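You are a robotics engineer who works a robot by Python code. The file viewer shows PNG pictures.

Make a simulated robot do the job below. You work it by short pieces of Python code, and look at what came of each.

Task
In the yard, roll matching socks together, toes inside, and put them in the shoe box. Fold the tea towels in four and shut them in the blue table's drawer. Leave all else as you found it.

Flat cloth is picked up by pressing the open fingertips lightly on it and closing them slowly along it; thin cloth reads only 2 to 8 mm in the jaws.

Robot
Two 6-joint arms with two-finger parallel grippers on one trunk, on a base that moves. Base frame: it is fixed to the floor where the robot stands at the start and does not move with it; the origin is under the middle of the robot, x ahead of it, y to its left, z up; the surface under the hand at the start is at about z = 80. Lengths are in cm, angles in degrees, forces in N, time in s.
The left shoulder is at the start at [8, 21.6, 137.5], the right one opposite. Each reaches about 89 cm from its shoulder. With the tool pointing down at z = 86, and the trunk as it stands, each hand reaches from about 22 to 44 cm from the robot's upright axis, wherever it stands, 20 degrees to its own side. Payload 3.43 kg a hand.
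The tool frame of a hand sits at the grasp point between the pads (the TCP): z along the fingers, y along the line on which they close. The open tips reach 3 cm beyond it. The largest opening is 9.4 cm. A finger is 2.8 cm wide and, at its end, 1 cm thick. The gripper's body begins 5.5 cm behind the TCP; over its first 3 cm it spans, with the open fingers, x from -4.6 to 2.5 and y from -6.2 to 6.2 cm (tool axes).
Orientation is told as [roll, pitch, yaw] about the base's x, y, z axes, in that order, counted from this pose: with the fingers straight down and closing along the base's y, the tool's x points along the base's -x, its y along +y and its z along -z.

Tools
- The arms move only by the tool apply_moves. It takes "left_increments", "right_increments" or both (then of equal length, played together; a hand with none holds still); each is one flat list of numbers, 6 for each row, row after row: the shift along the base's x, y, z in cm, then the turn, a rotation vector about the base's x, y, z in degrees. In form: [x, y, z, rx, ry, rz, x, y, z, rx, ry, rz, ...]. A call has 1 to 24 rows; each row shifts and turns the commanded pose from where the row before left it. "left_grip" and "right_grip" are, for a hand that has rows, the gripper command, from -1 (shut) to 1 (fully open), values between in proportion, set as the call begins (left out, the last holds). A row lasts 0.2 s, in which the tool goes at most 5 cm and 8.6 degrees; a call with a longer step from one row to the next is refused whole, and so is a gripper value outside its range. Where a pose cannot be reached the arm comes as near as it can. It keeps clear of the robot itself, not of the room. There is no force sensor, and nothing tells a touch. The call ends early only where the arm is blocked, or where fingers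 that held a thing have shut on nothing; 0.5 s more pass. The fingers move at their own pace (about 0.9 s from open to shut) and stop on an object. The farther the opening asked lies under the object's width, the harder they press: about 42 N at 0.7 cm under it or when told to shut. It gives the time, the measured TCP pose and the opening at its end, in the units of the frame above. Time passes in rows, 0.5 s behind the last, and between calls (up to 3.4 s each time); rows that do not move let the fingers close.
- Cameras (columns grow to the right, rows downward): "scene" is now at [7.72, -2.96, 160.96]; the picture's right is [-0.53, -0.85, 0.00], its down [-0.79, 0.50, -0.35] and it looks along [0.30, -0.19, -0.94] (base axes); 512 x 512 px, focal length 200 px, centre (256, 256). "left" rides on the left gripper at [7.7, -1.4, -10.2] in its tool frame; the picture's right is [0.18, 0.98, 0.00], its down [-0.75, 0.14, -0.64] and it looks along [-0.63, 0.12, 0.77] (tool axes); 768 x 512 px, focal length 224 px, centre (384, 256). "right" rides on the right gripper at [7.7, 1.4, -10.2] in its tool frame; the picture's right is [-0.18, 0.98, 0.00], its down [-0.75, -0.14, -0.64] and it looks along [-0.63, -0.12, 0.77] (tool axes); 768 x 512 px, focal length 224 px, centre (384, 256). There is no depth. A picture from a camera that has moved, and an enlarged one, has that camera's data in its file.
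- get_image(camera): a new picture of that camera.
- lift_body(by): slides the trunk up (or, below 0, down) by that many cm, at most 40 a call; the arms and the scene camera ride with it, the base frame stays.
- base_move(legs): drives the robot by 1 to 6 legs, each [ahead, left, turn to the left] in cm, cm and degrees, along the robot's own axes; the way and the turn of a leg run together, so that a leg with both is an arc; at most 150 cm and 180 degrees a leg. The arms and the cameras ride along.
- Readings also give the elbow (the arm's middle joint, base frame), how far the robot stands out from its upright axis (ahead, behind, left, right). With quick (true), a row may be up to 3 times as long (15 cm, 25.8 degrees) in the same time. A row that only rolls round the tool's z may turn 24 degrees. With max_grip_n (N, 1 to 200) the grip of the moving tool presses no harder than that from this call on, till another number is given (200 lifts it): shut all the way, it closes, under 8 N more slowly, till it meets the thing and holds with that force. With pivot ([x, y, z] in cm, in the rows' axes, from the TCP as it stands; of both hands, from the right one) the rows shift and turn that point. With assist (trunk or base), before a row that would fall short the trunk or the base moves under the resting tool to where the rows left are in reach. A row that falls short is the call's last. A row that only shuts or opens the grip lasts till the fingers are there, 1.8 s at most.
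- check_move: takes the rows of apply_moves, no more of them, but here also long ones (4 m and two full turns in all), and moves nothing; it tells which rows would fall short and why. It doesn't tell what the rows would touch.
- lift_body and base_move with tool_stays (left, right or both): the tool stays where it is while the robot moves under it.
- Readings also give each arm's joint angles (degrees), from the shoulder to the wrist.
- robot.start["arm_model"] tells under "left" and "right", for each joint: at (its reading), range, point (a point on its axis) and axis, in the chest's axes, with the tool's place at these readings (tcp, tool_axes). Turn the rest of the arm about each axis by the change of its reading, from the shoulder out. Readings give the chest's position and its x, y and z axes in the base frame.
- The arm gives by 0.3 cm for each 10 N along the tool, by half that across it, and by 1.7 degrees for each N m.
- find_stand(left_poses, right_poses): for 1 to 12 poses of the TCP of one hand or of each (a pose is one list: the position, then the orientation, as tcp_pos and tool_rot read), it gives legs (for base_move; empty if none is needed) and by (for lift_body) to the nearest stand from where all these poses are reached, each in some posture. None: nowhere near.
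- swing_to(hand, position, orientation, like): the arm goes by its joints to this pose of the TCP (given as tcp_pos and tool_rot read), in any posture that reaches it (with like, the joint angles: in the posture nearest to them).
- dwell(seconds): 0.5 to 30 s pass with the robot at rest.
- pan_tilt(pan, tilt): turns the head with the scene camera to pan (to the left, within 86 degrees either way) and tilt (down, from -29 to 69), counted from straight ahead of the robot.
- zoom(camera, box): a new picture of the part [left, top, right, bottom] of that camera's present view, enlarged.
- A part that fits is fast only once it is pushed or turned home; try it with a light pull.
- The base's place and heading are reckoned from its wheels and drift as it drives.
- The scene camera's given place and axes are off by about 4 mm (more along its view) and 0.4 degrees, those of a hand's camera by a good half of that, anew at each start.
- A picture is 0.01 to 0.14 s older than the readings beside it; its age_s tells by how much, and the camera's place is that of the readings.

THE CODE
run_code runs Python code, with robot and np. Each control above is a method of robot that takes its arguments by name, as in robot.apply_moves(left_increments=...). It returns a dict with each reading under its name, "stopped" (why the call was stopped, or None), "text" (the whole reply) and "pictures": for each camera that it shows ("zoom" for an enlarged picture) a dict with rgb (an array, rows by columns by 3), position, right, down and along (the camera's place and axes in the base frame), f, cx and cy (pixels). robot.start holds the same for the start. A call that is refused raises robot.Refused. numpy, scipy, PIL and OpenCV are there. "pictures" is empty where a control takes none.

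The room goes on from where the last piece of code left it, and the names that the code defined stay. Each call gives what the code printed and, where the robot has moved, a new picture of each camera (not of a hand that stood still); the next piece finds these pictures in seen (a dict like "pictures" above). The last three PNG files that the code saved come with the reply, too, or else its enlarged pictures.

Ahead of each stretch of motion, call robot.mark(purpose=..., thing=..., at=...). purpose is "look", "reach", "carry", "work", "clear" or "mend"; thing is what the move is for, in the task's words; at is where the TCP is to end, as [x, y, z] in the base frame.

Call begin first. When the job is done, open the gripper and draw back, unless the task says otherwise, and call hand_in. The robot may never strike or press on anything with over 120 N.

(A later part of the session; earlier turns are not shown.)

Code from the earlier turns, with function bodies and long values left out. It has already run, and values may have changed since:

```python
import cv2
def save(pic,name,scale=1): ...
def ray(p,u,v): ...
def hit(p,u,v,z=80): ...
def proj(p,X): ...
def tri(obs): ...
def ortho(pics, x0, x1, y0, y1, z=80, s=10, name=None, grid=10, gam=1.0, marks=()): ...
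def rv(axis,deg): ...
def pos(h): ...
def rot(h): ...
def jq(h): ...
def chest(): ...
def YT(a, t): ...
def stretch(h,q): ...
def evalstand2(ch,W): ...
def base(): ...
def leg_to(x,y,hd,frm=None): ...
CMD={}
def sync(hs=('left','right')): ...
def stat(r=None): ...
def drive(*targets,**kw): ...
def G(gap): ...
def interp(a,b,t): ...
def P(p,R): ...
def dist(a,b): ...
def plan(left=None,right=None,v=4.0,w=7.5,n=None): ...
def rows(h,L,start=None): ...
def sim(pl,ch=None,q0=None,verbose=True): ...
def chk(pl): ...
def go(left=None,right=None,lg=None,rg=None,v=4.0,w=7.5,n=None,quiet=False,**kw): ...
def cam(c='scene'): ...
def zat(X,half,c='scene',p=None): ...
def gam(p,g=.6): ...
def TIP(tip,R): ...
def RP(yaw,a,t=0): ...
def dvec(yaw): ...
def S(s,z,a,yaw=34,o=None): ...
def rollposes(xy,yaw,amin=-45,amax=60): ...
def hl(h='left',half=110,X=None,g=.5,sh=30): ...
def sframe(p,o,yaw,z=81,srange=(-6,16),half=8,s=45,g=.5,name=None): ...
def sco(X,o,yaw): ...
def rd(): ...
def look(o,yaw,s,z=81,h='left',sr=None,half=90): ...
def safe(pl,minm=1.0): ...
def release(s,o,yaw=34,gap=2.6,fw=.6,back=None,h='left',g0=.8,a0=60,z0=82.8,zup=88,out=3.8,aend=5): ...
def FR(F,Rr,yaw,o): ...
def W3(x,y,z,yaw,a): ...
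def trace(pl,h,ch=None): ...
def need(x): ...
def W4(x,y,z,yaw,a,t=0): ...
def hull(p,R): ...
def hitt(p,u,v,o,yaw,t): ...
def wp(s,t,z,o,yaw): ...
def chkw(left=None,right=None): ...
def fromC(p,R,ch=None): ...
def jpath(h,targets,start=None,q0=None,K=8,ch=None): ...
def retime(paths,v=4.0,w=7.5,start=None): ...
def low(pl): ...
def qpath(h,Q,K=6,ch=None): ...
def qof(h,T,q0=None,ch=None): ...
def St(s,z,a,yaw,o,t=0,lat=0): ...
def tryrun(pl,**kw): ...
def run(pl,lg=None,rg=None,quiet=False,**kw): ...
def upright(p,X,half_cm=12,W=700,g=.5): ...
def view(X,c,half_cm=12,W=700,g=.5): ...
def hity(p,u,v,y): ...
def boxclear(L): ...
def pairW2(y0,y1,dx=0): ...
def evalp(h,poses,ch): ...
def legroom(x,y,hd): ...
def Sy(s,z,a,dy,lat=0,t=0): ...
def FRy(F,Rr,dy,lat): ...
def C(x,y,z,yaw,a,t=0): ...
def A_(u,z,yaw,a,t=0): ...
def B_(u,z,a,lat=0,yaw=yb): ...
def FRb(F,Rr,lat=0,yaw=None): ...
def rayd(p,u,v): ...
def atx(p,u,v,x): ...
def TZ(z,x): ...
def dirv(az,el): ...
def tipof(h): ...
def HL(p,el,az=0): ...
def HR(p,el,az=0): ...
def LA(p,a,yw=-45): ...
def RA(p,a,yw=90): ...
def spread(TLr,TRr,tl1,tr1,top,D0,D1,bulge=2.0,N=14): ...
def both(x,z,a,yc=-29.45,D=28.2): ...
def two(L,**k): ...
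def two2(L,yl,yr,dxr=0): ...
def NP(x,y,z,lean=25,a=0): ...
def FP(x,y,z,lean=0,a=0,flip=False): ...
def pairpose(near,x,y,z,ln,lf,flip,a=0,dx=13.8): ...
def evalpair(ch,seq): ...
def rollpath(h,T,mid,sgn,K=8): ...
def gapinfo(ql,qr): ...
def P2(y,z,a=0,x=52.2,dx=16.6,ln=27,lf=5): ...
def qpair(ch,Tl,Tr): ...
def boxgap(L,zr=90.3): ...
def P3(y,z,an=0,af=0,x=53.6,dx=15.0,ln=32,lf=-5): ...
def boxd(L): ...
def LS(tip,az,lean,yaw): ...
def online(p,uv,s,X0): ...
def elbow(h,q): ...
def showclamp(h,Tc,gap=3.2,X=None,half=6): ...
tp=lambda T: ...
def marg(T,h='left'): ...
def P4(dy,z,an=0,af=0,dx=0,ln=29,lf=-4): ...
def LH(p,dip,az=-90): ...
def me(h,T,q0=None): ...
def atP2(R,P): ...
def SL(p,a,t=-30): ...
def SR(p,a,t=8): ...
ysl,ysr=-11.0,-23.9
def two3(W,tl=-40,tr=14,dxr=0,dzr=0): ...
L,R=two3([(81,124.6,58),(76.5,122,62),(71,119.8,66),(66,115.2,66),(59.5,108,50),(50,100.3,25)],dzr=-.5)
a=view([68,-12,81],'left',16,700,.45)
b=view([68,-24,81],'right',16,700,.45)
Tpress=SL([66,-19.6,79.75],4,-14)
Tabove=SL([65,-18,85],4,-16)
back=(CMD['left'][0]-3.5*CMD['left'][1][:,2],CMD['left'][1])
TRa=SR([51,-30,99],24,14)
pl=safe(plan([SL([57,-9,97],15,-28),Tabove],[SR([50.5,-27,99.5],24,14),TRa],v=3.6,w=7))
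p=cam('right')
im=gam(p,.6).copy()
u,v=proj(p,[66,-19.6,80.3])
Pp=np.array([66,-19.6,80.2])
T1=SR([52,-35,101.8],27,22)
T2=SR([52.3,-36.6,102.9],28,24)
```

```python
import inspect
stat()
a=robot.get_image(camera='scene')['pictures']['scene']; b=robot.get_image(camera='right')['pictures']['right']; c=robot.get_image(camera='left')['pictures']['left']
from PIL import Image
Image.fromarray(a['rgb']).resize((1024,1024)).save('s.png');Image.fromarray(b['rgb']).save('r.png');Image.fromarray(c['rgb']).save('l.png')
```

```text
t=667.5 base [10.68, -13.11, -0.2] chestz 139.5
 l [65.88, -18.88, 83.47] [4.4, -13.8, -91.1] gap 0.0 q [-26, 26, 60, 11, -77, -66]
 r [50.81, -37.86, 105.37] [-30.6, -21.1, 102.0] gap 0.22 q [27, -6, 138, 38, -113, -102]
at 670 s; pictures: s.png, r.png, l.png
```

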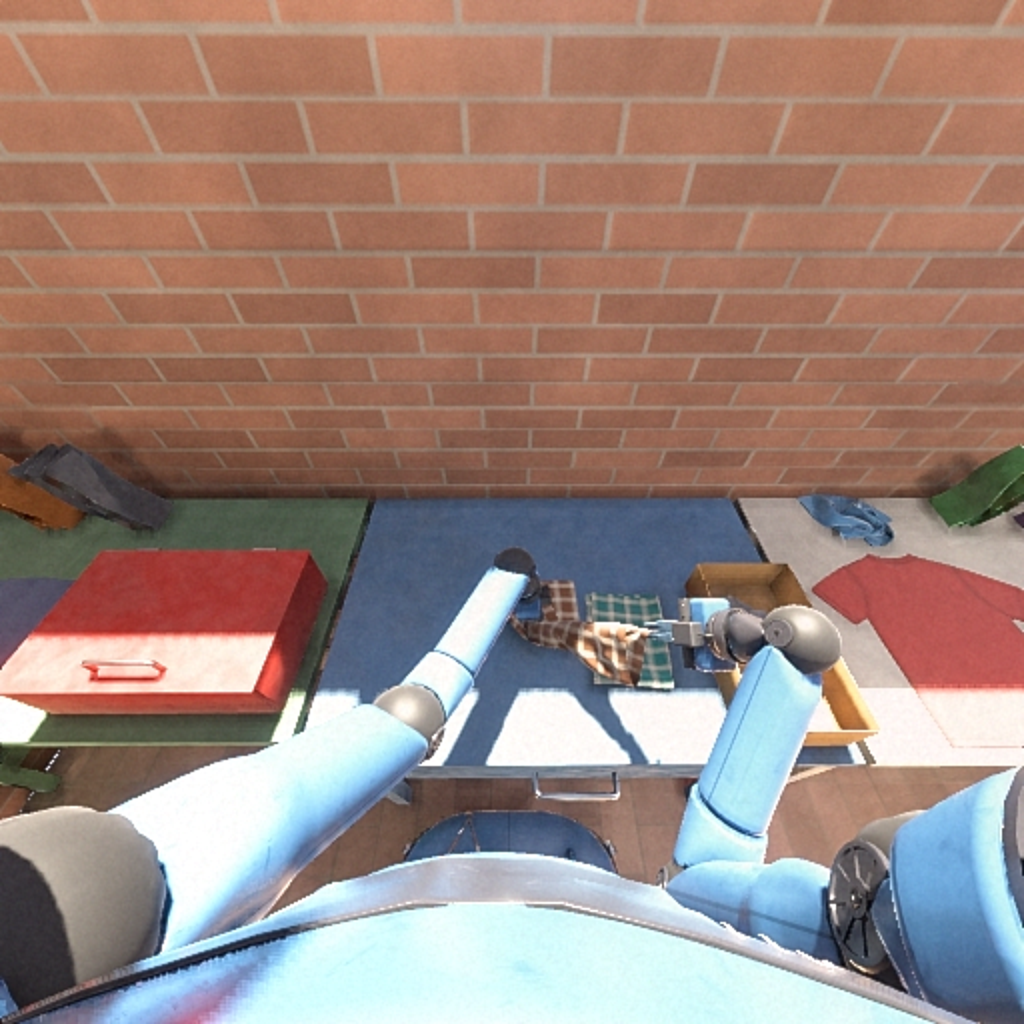

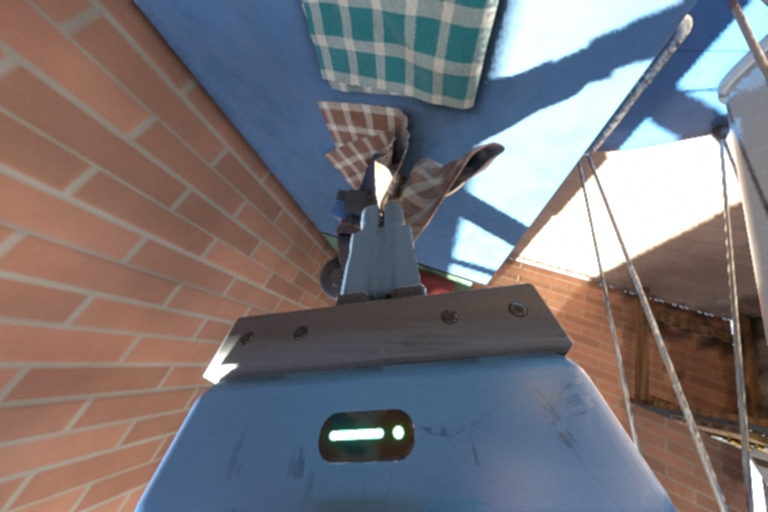

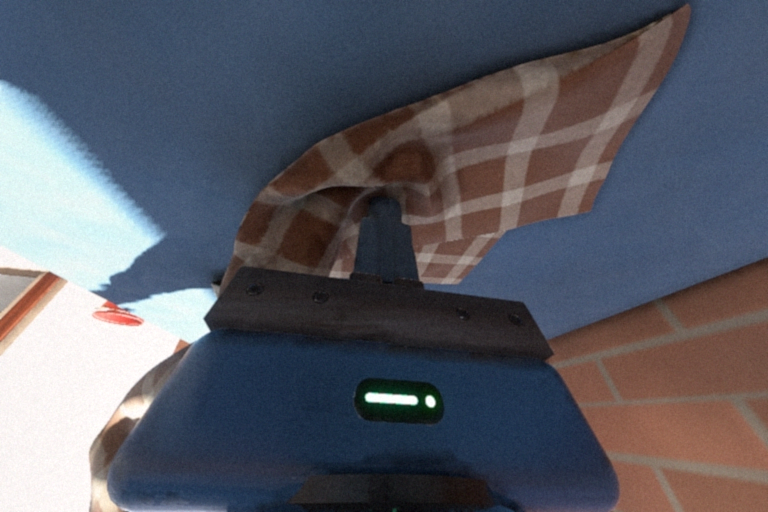

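```python
ch=chest()
print(tipof('left'),tipof('right'))
Rh=rv([0,0,1],76)@RA([0,0,0],74,80)[1]
print(Rh.round(2), rot('right').round(2))
Lw=TIP([61,-1,111],YT(-48,84))
tl=tipof('left');tr=tipof('right')
Ls=[TIP(tl+[-.3,1.5,6],interp(CMD['left'],Lw,.08)[1]),TIP([63,-9,98],interp(CMD['left'],Lw,.5)[1]),Lw]
Rt=TIP([73,-21,137],Rh)
Rs=[TIP(tr+[1.5,2.5,3],interp(CMD['right'],Rt,.1)[1]),TIP([61,-25,122],interp(CMD['right'],Rt,.5)[1]),Rt]
pl=plan(Ls,Rs);sim(pl);chk(pl)
```

```text
[ 66.   -19.6   79.75] [ 52.3 -36.6 102.9]
[[ 0.94 -0.23  0.23]
 [-0.28 -0.22  0.93]
 [-0.17 -0.95 -0.28]] [[ 0.19 -0.88  0.43]
 [-0.91  0.    0.41]
 [-0.36 -0.47 -0.8 ]]
sim rows 13 {'left': 'err 0.0 margin 22 step 10 q [ 16 -10 125  73 -70 -60]', 'right': 'err 0.1 margin 0 step 7 q [  10   49   99   78 -101 -112]'} armgap 17.9
check: every row is in reach
at 670 s; pictures: scene
```

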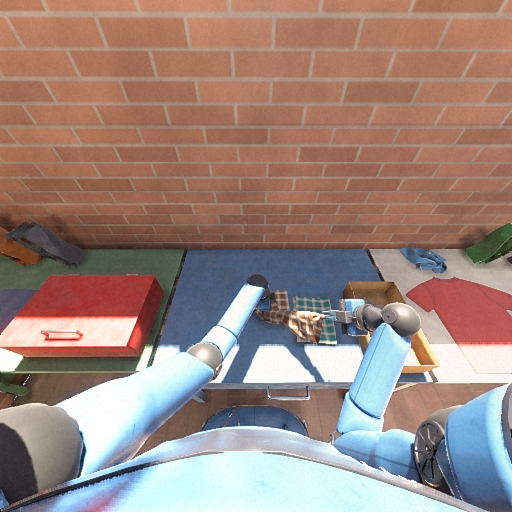

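```python
robot.mark(purpose='mend',thing='brown tea towel',at=[float(x) for x in Rt[0]])
run(pl,lg=3,max_grip_n=200)
V=view([73,-21,110],'scene',30,900,.6);save(V['rgb'],'a.png')
```

```text
t=673.0 base [10.69, -13.1, -0.2] chestz 139.5
 l [58.96, 1.26, 111.32] [1.1, -84.0, -49.1] gap 2.99 q [17, -10, 126, 73, -70, -60]
 r [72.3, -23.89, 137.8] [-73.8, -9.9, 163.4] gap 0.18 q [10, 49, 100, 78, -102, -112]
at 674 s; pictures: scene, right, left, a.png
```

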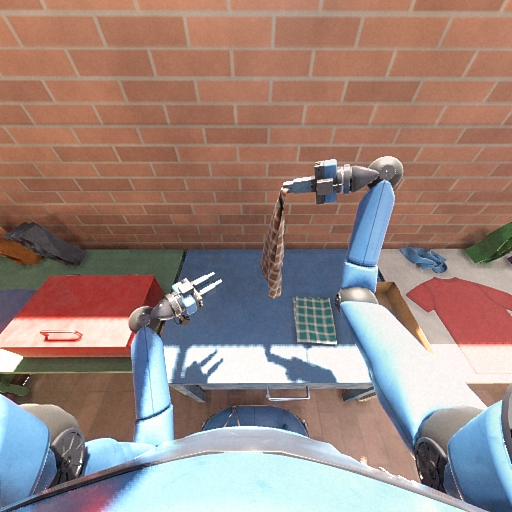

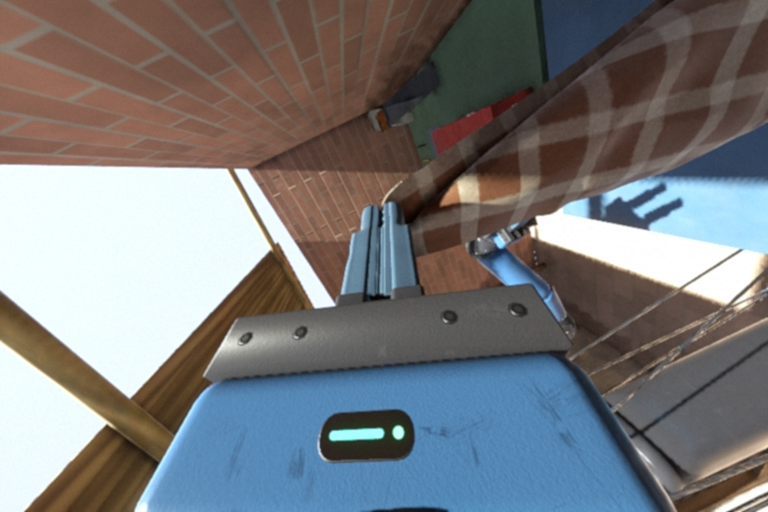

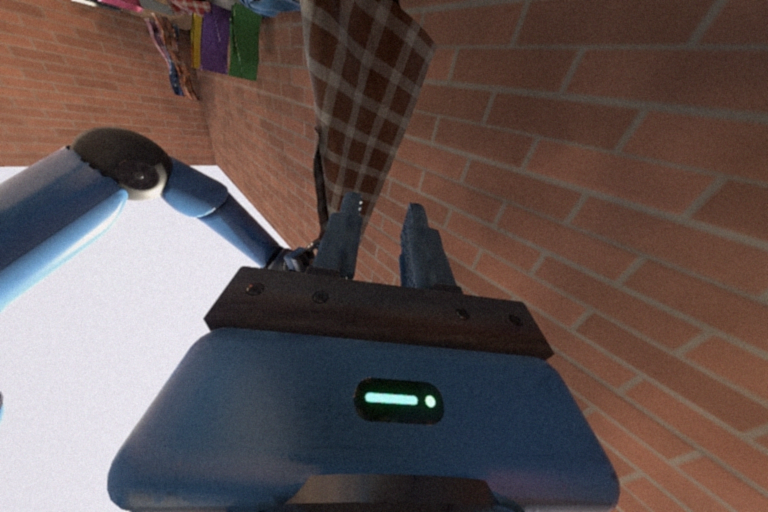

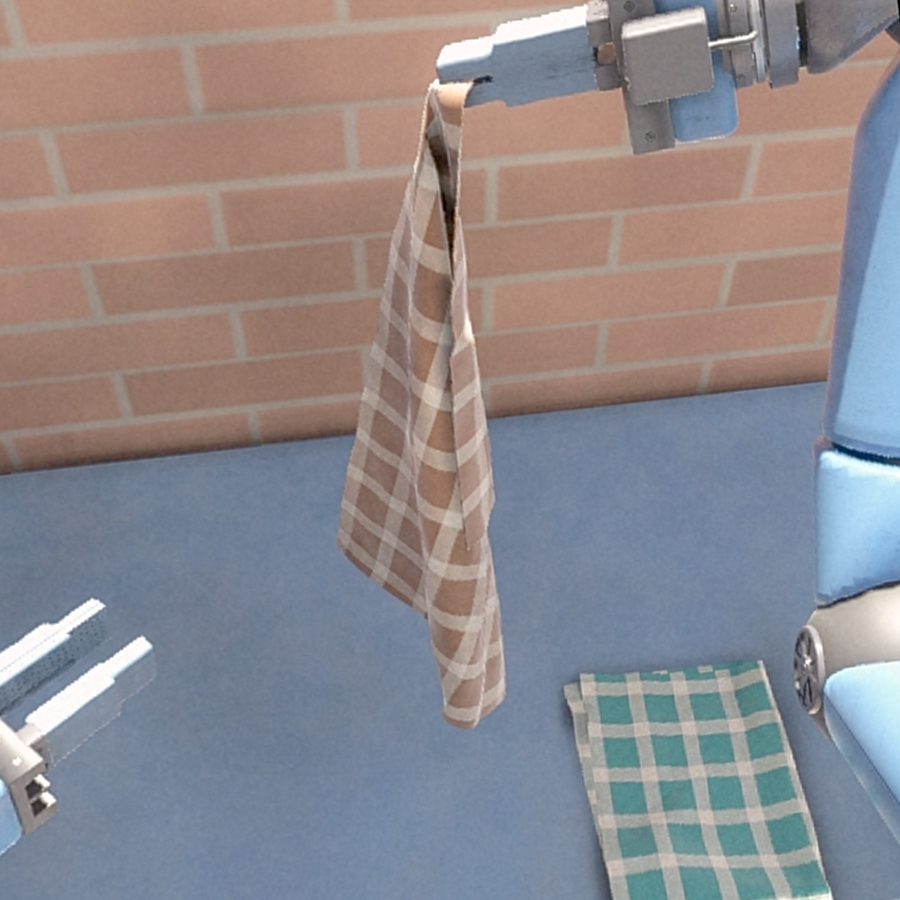

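```python
VL=view([72,-21,112],'left',28,900,.42);VS=view([72,-21,115],'scene',18,900,.6)
save(np.hstack([VS['rgb'],VL['rgb']]),'a.png')
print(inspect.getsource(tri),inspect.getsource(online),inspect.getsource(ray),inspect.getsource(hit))
```

```text
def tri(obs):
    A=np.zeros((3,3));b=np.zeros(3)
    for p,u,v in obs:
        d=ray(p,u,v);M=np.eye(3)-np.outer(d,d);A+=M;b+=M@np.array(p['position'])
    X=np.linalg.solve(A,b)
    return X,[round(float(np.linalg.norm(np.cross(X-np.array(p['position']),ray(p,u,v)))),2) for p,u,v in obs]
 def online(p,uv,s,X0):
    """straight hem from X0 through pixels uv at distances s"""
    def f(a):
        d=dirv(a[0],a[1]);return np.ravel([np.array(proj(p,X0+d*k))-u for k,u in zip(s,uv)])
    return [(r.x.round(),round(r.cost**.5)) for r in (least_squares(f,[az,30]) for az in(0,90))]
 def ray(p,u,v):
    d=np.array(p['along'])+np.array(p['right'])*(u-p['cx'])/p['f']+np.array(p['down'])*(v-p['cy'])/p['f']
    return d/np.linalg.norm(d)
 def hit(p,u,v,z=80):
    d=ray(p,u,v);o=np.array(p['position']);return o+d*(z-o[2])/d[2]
at 680 s; pictures: a.png
```

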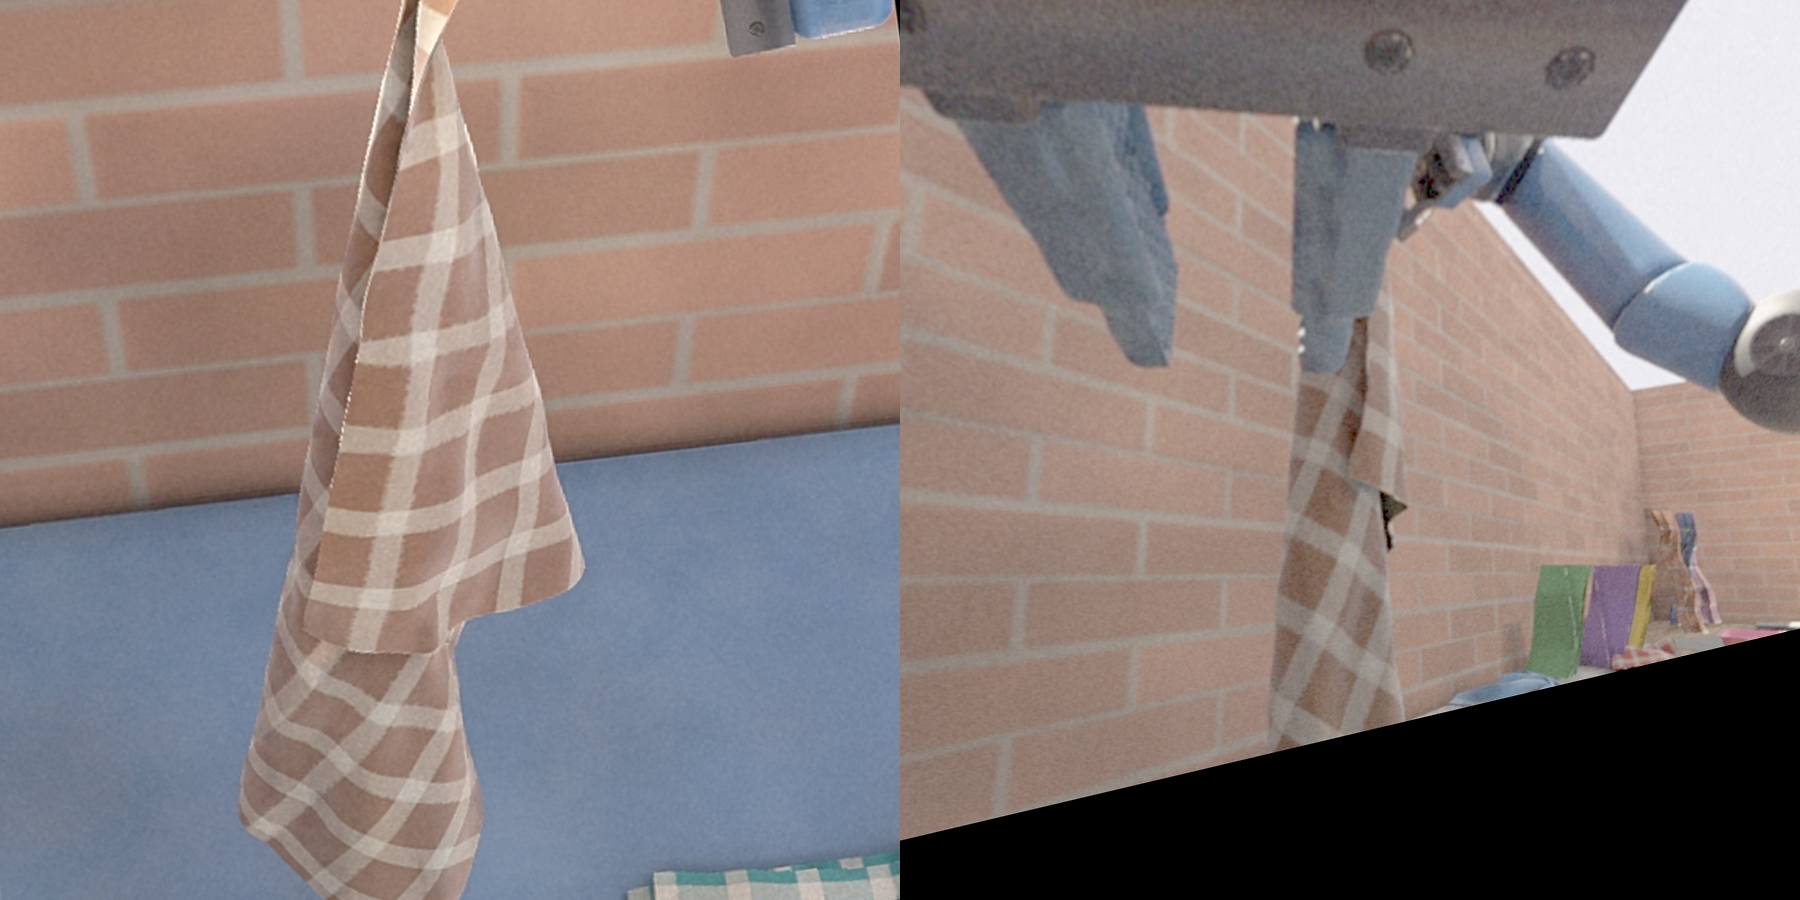

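```python
VS=view([68,-21,110],'scene',12,900,.6);VL=view([68,-21,108],'left',14,900,.42)
save(np.hstack([VS['rgb'],VL['rgb']]),'a.png')
```

```text
at 680 s; pictures: a.png
```

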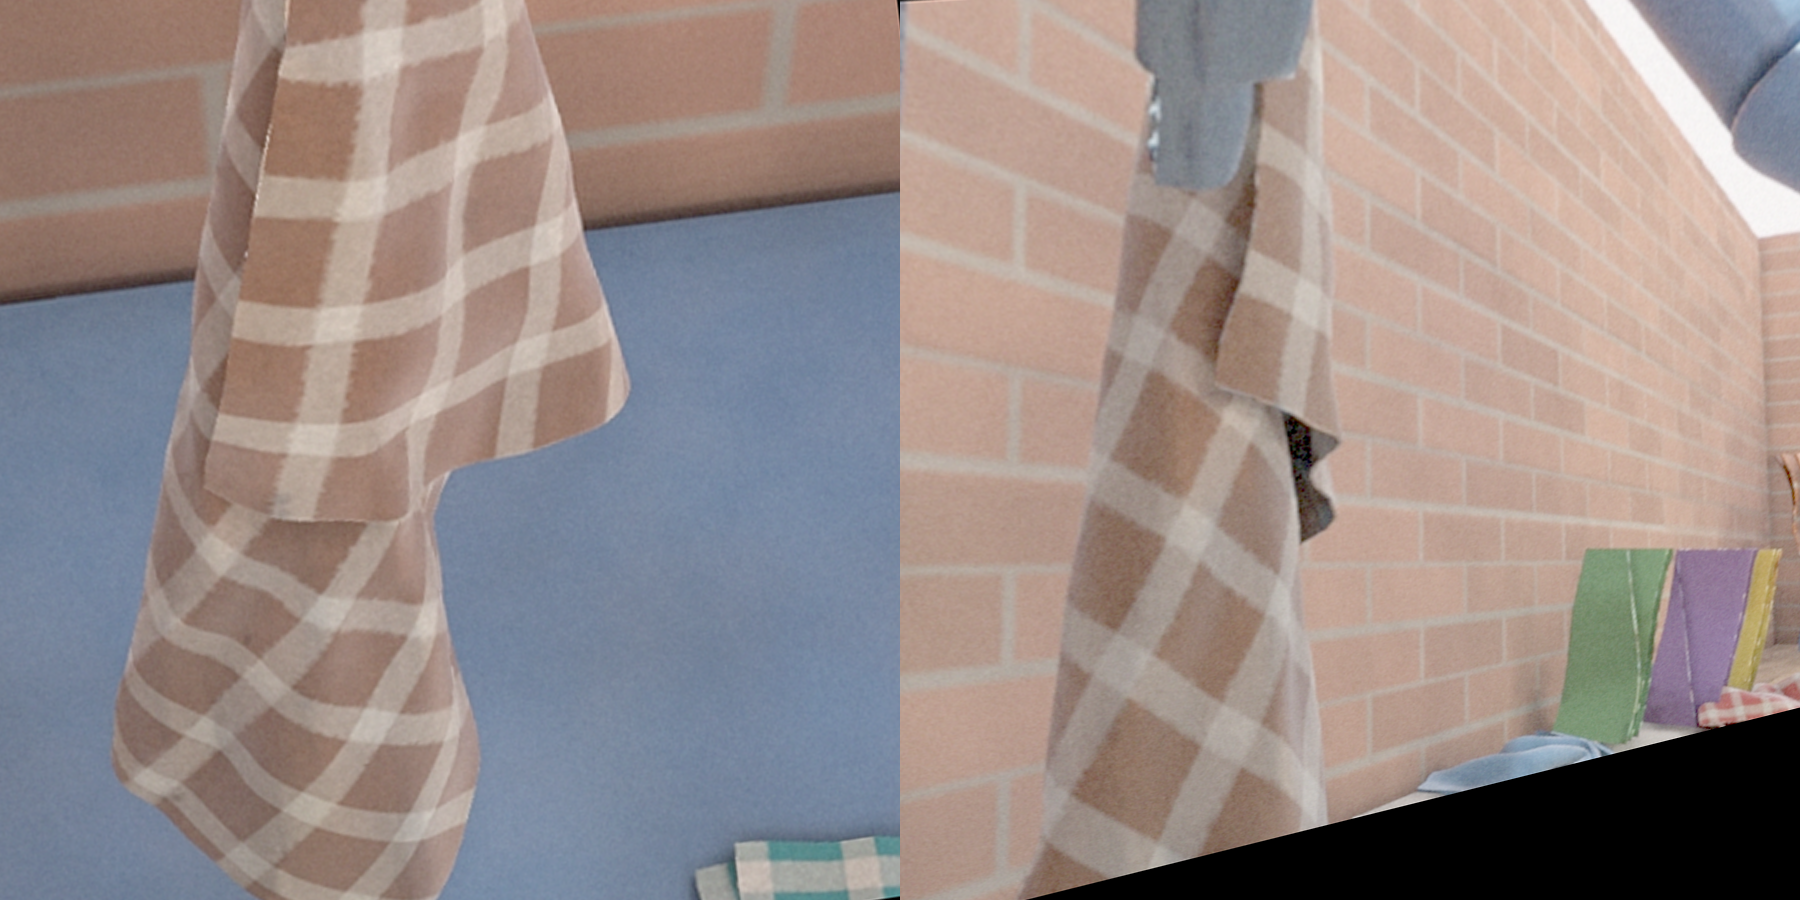

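```python
prs={'corner':((207,486),(317,386)),'sh1':((216,430),(339,268)),'sh2':((236,325),(358,148)),'lh1':((296,519),(388,412)),'cross11':((317,440),(405,297)),'lh2':((405,518),(438,442)),
'body1':((220,548),(288,530)),'body2':((268,680),(222,670))}
PP={}
for k,(a,b) in prs.items():
    PP[k],e=tri([(VS,*a),(VL,*b)]);print(k,PP[k].round(1),e)
print(np.linalg.norm(PP['corner']-tipof('right')))
```

```text
corner [ 68.4 -14.6 109.2] [0.12, 0.12]
sh1 [ 67.8 -14.8 112.3] [0.02, 0.02]
sh2 [ 67.9 -15.7 116. ] [0.07, 0.07]
lh1 [ 67.5 -16.7 108.7] [0.01, 0.01]
cross11 [ 67.3 -17.4 112. ] [0.04, 0.04]
lh2 [ 67.5 -19.6 108.1] [0.08, 0.08]
body1 [ 69.3 -14.7 105.4] [0.04, 0.04]
body2 [ 69.5 -14.7 100.9] [1.67, 1.67]
28.883653597919466
at 680 s; pictures: none, as the robot has not moved
```

```python
VS=view([68.5,-15,111],'scene',7,900,.6);VL=view([68.5,-15,110],'left',7,900,.42)
def enh(im):
    im=im.astype(float);lo,hi=np.percentile(im,1),np.percentile(im,99.5);return np.clip((im-lo)/(hi-lo)*255,0,255).astype(np.uint8)
save(np.hstack([enh(VS['rgb']),enh(VL['rgb'])]),'a.png')
VR=view([70,-17,112],'right',16,900,.5);save(VR['rgb'],'b.png')
```

```text
at 680 s; pictures: a.png, b.png
```

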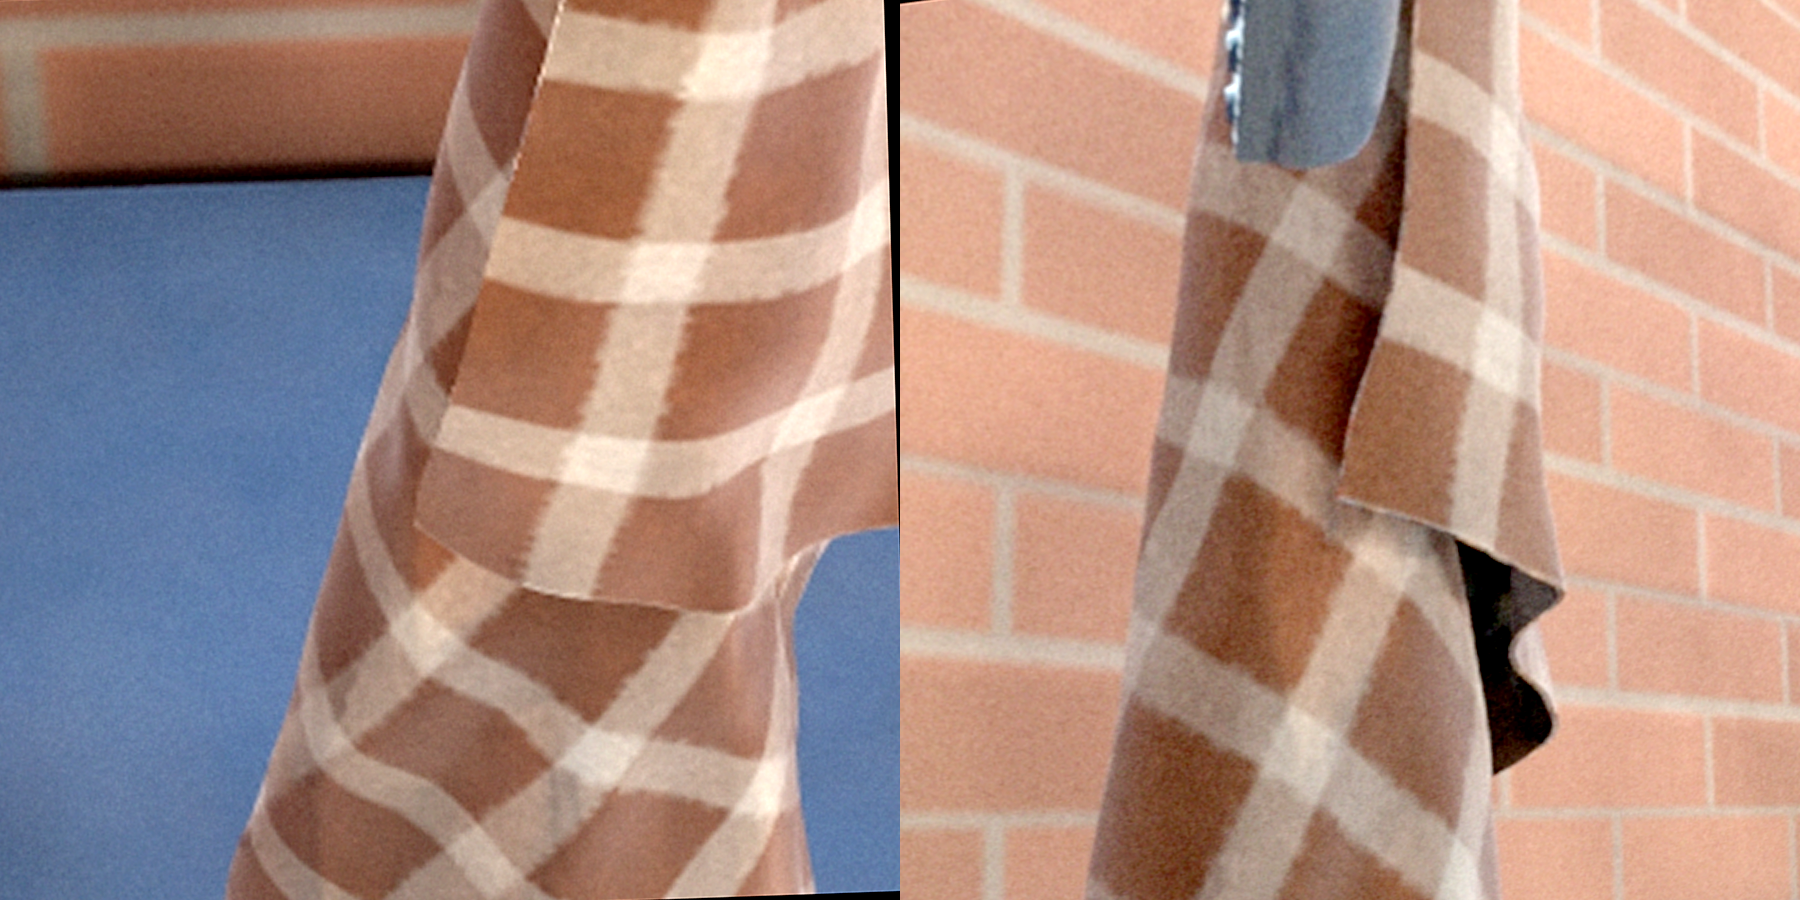

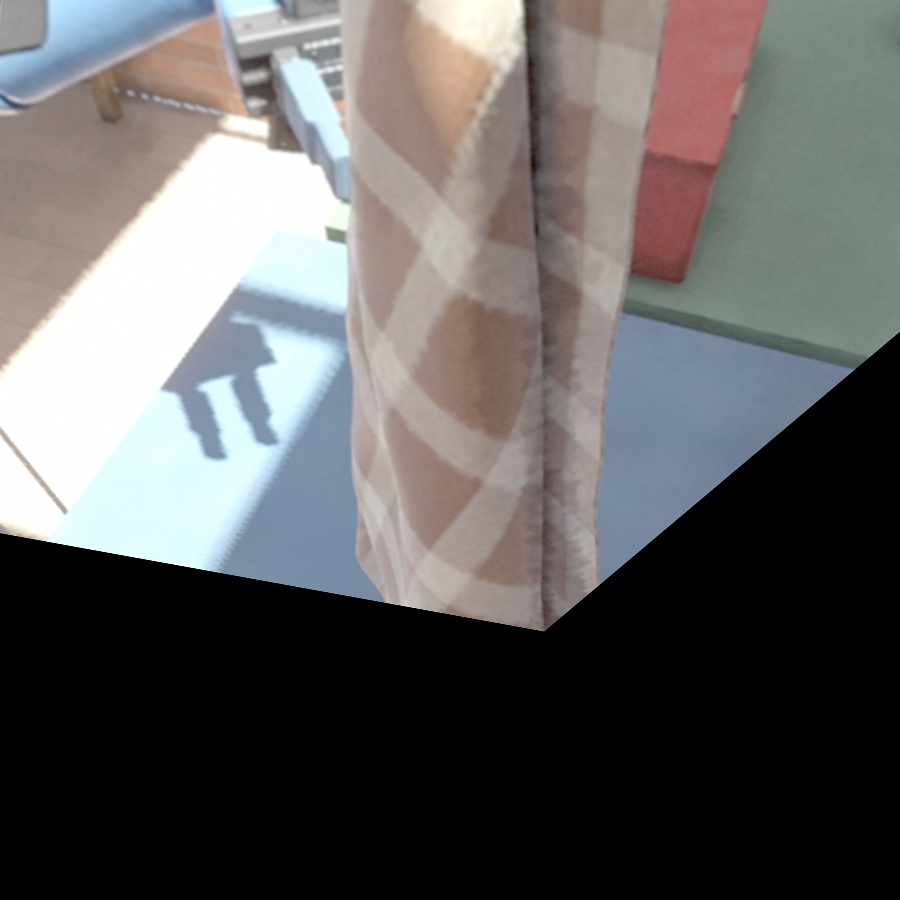

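```python
prs={'corner':((417,522),(437,495)),'sh1':((445,425),(490,300)),'sh2':((495,248),(512,78)),'lh1':((560,595),(573,535)),'cross11':((607,468),(602,358)),
'b_a':((425,640),(485,565)),'b_b':((412,368),(320,425)),'b_c':((478,205),(412,232)),'b_d':((335,730),(398,750)),'b_e':((345,500),(245,650))}
PP={}
for k,(a,b) in prs.items():
    PP[k],e=tri([(VS,*a),(VL,*b)]);print(k,PP[k].round(1),e)
```

```text
corner [ 68.4 -14.5 109.3] [0.06, 0.06]
sh1 [ 67.8 -14.9 112.3] [0.09, 0.09]
sh2 [ 67.8 -15.7 116.2] [0.08, 0.08]
lh1 [ 67.3 -16.7 108.8] [0.0, 0.0]
cross11 [ 67.3 -17.4 111.8] [0.08, 0.08]
b_a [ 67.3 -14.5 108. ] [0.15, 0.15]
b_b [ 70.7 -14.5 110.5] [0.04, 0.04]
b_c [ 70.3 -15.8 114.2] [0.37, 0.37]
b_d [ 67.7 -13.  105.2] [0.18, 0.18]
b_e [ 71.1 -13.3 106.9] [0.08, 0.08]
at 680 s; pictures: none, as the robot has not moved
```

```python
ch=chest()
for az in(-80,-90,-95,-100,-105):
    for el in(0,10,20):
        zd=np.array([np.cos(np.radians(az))*np.cos(np.radians(el)),np.sin(np.radians(az))*np.cos(np.radians(el)),-np.sin(np.radians(el))])
        print(az,el,me('left',TIP([66.5,-17,112],TZ(zd,[0,0,-1]))),me('left',TIP([67.5,-11,116],TZ(zd,[0,0,-1]))))
```

```text
-80 0 (0.0, array([ -3.,  14.,  95.,  86., -77., -71.])) (0.0, array([  5.,  17.,  98.,  88., -85., -65.]))
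-80 10 (0.0, array([ -4.,  16., 100.,  75., -82., -62.])) (0.0, array([  4.,  20., 102.,  78., -90., -58.]))
-80 20 (0.0, array([ -5.,  18., 104.,  65., -89., -55.])) (0.0, array([  3.,  23., 105.,  70., -97., -52.]))
-90 0 (0.0, array([ -2.,  20.,  86.,  89., -88., -74.])) (0.0, array([  5.,  23.,  88.,  92., -94., -68.]))
-90 10 (0.0, array([ -3.,  22.,  91.,  80., -91., -67.])) (0.0, array([  4.,  25.,  93.,  83., -98., -63.]))
-90 20 (0.0, array([ -4.,  24.,  95.,  70., -96., -61.])) (0.0, array([   3.,   28.,   96.,   75., -103.,  -58.]))
-95 0 (0.0, array([ -2.,  24.,  81.,  91., -92., -76.])) (0.0, array([  4.,  27.,  83.,  93., -99., -70.]))
-95 10 (0.0, array([ -3.,  25.,  86.,  81., -95., -70.])) (0.0, array([   4.,   28.,   88.,   85., -102.,  -65.]))
-95 20 (0.0, array([  -4.,   27.,   90.,   72., -100.,  -65.])) (0.0, array([   3.,   31.,   92.,   77., -107.,  -61.]))
-100 0 (0.0, array([ -3.,  27.,  75.,  92., -97., -78.])) (0.0, array([   4.,   30.,   78.,   94., -103.,  -72.]))
-100 10 (0.0, array([  -3.,   28.,   81.,   83., -100.,  -72.])) (0.0, array([   4.,   32.,   82.,   86., -106.,  -68.]))
-100 20 (0.0, array([  -4.,   30.,   85.,   74., -103.,  -68.])) (0.0, array([   2.,   33.,   87.,   78., -110.,  -64.]))
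-105 0 (0.0, array([  -3.,   31.,   69.,   92., -102.,  -80.])) (0.0, array([   3.,   33.,   72.,   95., -108.,  -74.]))
-105 10 (0.0, array([  -3.,   32.,   75.,   83., -104.,  -75.])) (0.0, array([   3.,   35.,   77.,   87., -110.,  -71.]))
-105 20 (0.0, array([  -5.,   33.,   80.,   75., -107.,  -71.])) (0.0, array([   2.,   36.,   82.,   79., -114.,  -68.]))
at 680 s; pictures: none, as the robot has not moved
```

```python
zd=dirv(-100,-5);Rc=TZ(zd,[0,0,-1]);E=np.array([66.95,-15.5,115.3])
Tp=TIP(E-3.5*zd,Rc)
mid=TIP([66.3,-6,114.5],interp(CMD['left'],Tp,.72)[1])
pl=retime(plan([mid,Tp],v=1,w=2),v=4,w=8.2);sim(pl)
robot.mark(purpose='reach',thing='brown tea towel',at=[float(x) for x in Tp[0]])
run(pl,lg=2.4)
VS,VL=showclamp('left',TIP(E+1.8*zd,Rc),2.4,X=[67.8,-15.3,113],half=7)
```

```text
sim rows 7 {'left': 'err 0.0 margin 11 step 8 q [   3   31   80   90 -104  -70]'} armgap 20.7
t=681.8 base [10.69, -13.11, -0.2] chestz 139.5
 l [68.08, -9.06, 115.83] [-2.0, -85.1, -97.9] gap 2.4 q [3, 30, 80, 90, -104, -70]
 r [72.25, -23.81, 137.83] [-73.8, -9.5, 163.4] gap 0.18 q [10, 48, 100, 78, -102, -112]
at 684 s; pictures: scene, left, a.png
```

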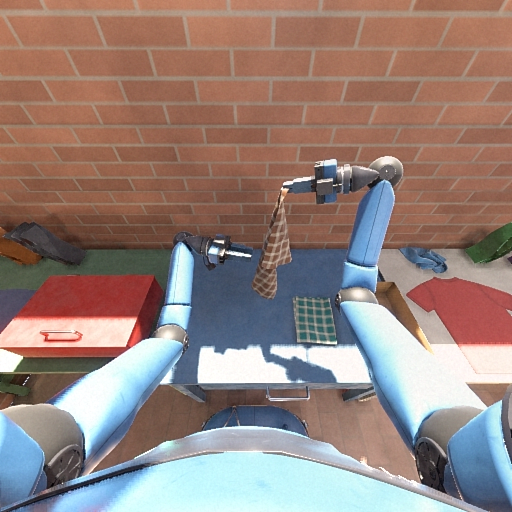

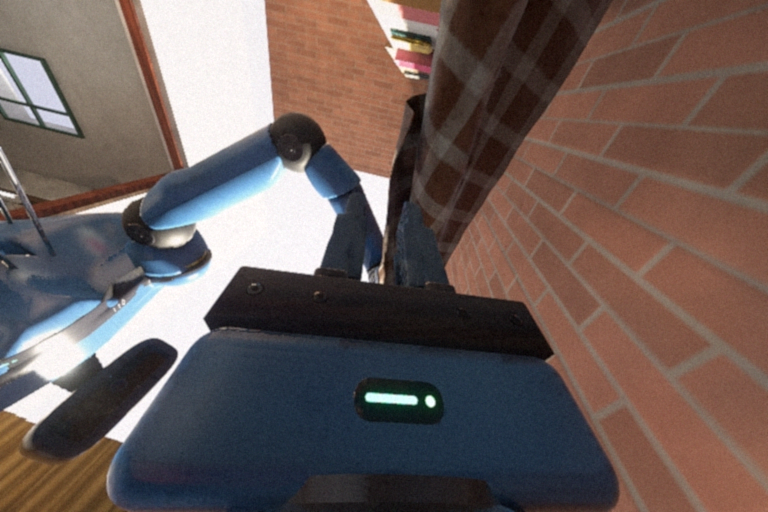

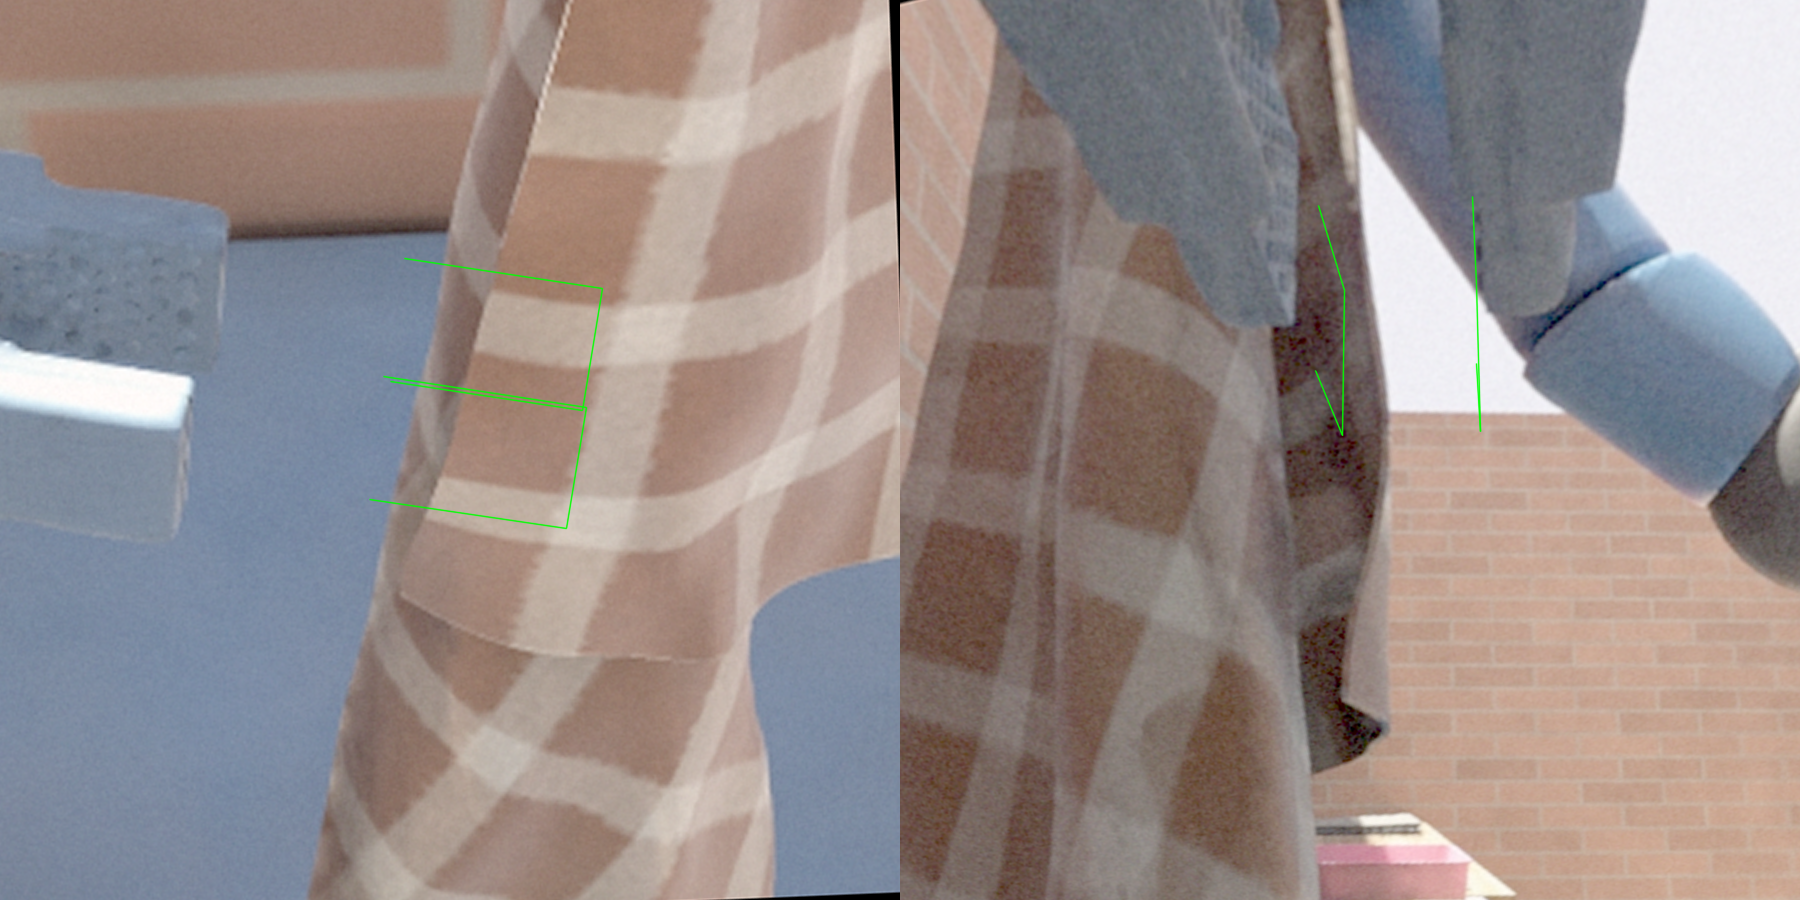

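```python
X,e=tri([(VS,400,592),(VL,444,700)]);print(X.round(2),e)
def aty(p,u,v,y):
    d=ray(p,u,v);o=np.array(p['position']);return o+d*(y-o[1])/d[1]
for uv,y in(((444,700),-14.5),((462,600),-14.6),((478,500),-14.8),((484,420),-15),((472,320),-15.3),((460,220),-15.6)): print('hem',aty(VL,*uv,y).round(2))
for uv in((372,330),(385,450),(396,560),(402,650),(410,760)): print('ridge',aty(VL,*uv,-16.5).round(2),aty(VL,*uv,-18).round(2))
print('fingers',aty(VL,395,322,-12.2).round(2),aty(VL,588,312,-11.8).round(2),tipof('left'))
```

```text
[ 67.98 -14.5  109.24] [0.07, 0.07]
hem [ 67.92 -14.5  109.19]
hem [ 67.66 -14.6  110.6 ]
hem [ 67.4  -14.8  112.12]
hem [ 67.29 -15.   113.41]
hem [ 67.45 -15.3  115.14]
hem [ 67.62 -15.6  117.01]
ridge [ 69.08 -16.5  115.37] [ 69.12 -18.   115.9 ]
ridge [ 68.83 -16.5  113.28] [ 68.85 -18.   113.63]
ridge [ 68.63 -16.5  111.44] [ 68.63 -18.   111.65]
ridge [ 68.51 -16.5  110.  ] [ 68.51 -18.   110.09]
ridge [ 68.37 -16.5  108.31] [ 68.36 -18.   108.26]
fingers [ 68.65 -12.2  113.97] [ 66.18 -11.8  114.  ] [ 67.55545588 -12.06628908 115.6050451 ]
at 684 s; pictures: none, as the robot has not moved
```

```python
n_=np.array([.985,-.174,0]);zd=dirv(-100,-7);Rc=TZ(zd,[0,0,-1])
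Fs=[(68.25,-13.6,113.7),(67.85,-15.7,113.1),(67.15,-16.9,110.6)]
W_=[TIP(np.array(f)-1.2*n_,Rc) for f in Fs]
robot.mark(purpose='reach',thing='brown tea towel',at=[float(x) for x in W_[-1][0]])
go(left=W_,n=[1,2,3])
VS,VL=showclamp('left',CMD['left'],2.4,X=[67.5,-15.5,110.5],half=5)
```

```text
t=685.8 base [10.69, -13.11, -0.2] chestz 139.5
 l [66.51, -13.76, 111.04] [-0.5, -83.0, -99.3] gap 2.4 q [-2, 26, 79, 85, -99, -75]
 r [72.26, -23.88, 137.81] [-73.9, -9.5, 163.4] gap 0.18 q [10, 48, 100, 78, -102, -112]
at 687 s; pictures: scene, left, a.png
```

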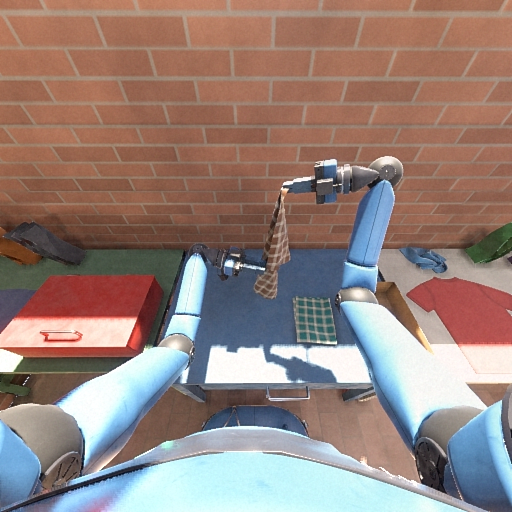

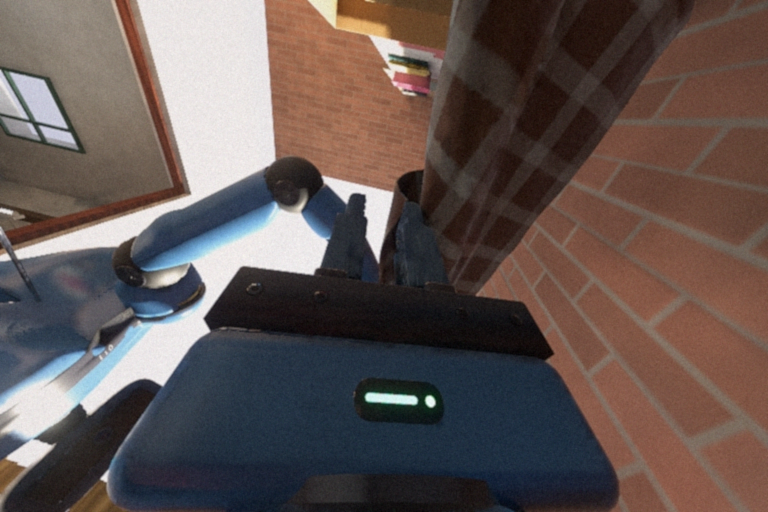

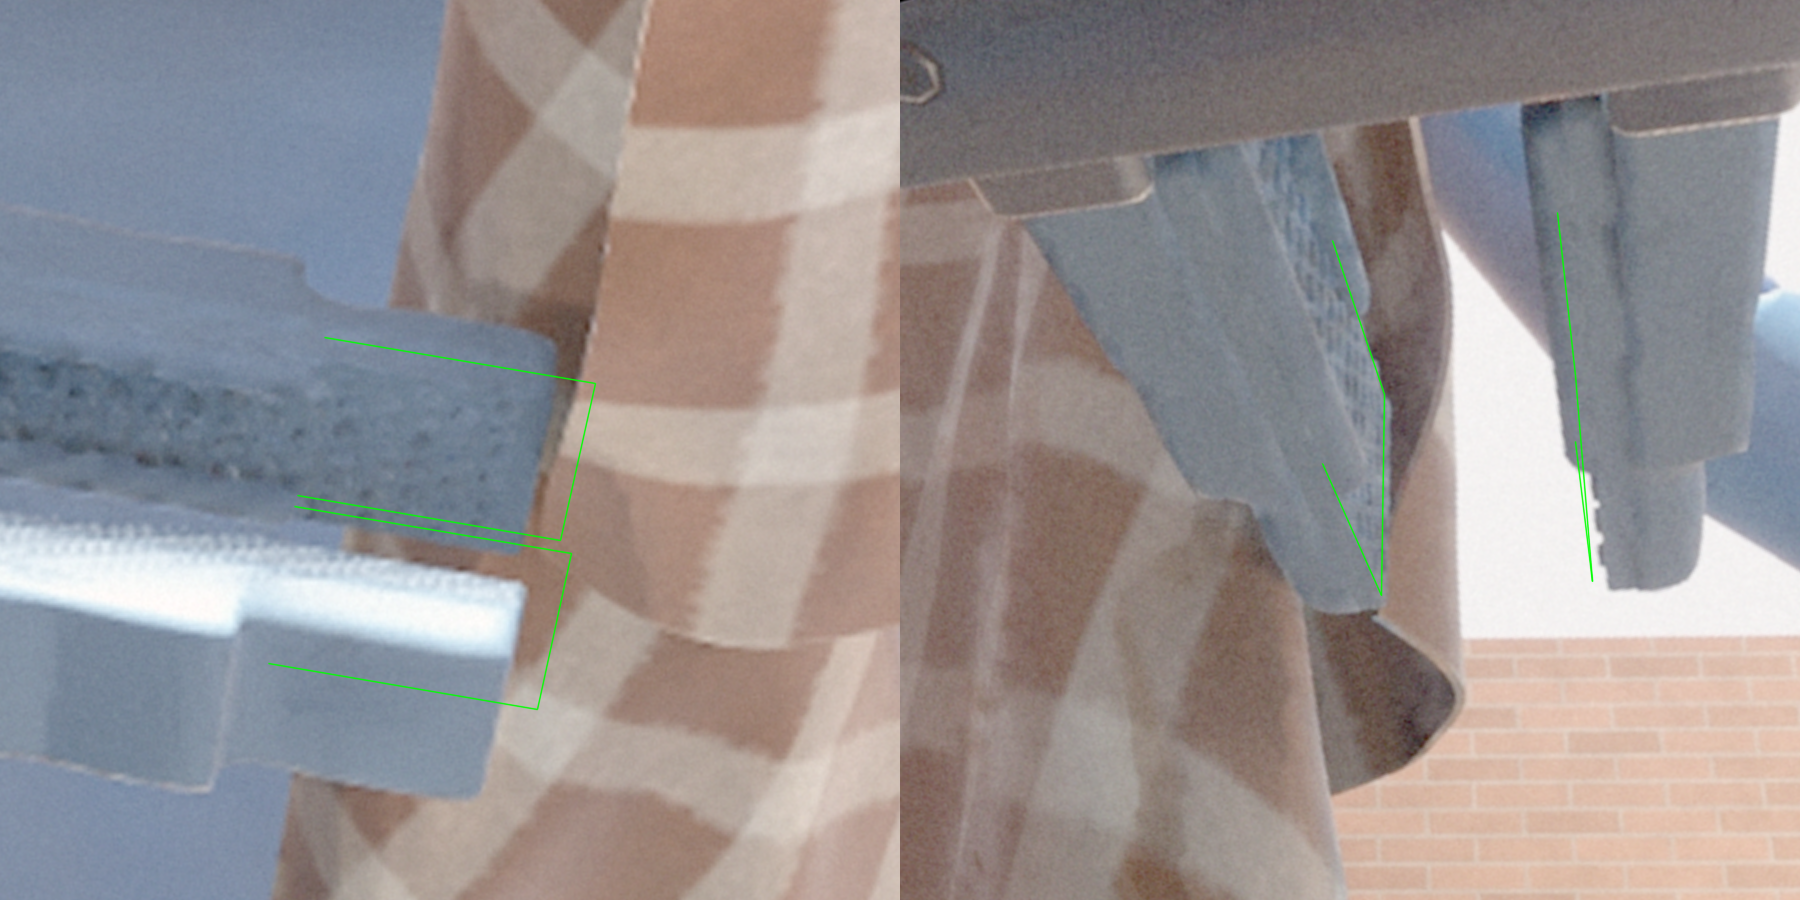

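```python
W_=[TIP(np.array(f)-1.2*n_,Rc) for f in [(67.7,-14.8,112),(68.25,-14.2,115.0)]]
robot.mark(purpose='mend',thing='brown tea towel',at=[float(x) for x in W_[-1][0]])
go(left=W_,n=[2,2])
VS,VL=showclamp('left',TIP(np.array([67.9,-17.7,114.8])-1.2*n_,Rc),2.4,X=[67.5,-15.5,113],half=6)
```

```text
t=688.4 base [10.69, -13.11, -0.2] chestz 139.5
 l [67.56, -11.11, 115.35] [-0.4, -83.0, -99.4] gap 2.4 q [0, 30, 82, 87, -102, -70]
 r [72.27, -23.87, 137.81] [-73.8, -9.5, 163.4] gap 0.18 q [10, 48, 100, 78, -102, -112]
at 690 s; pictures: scene, left, a.png
```

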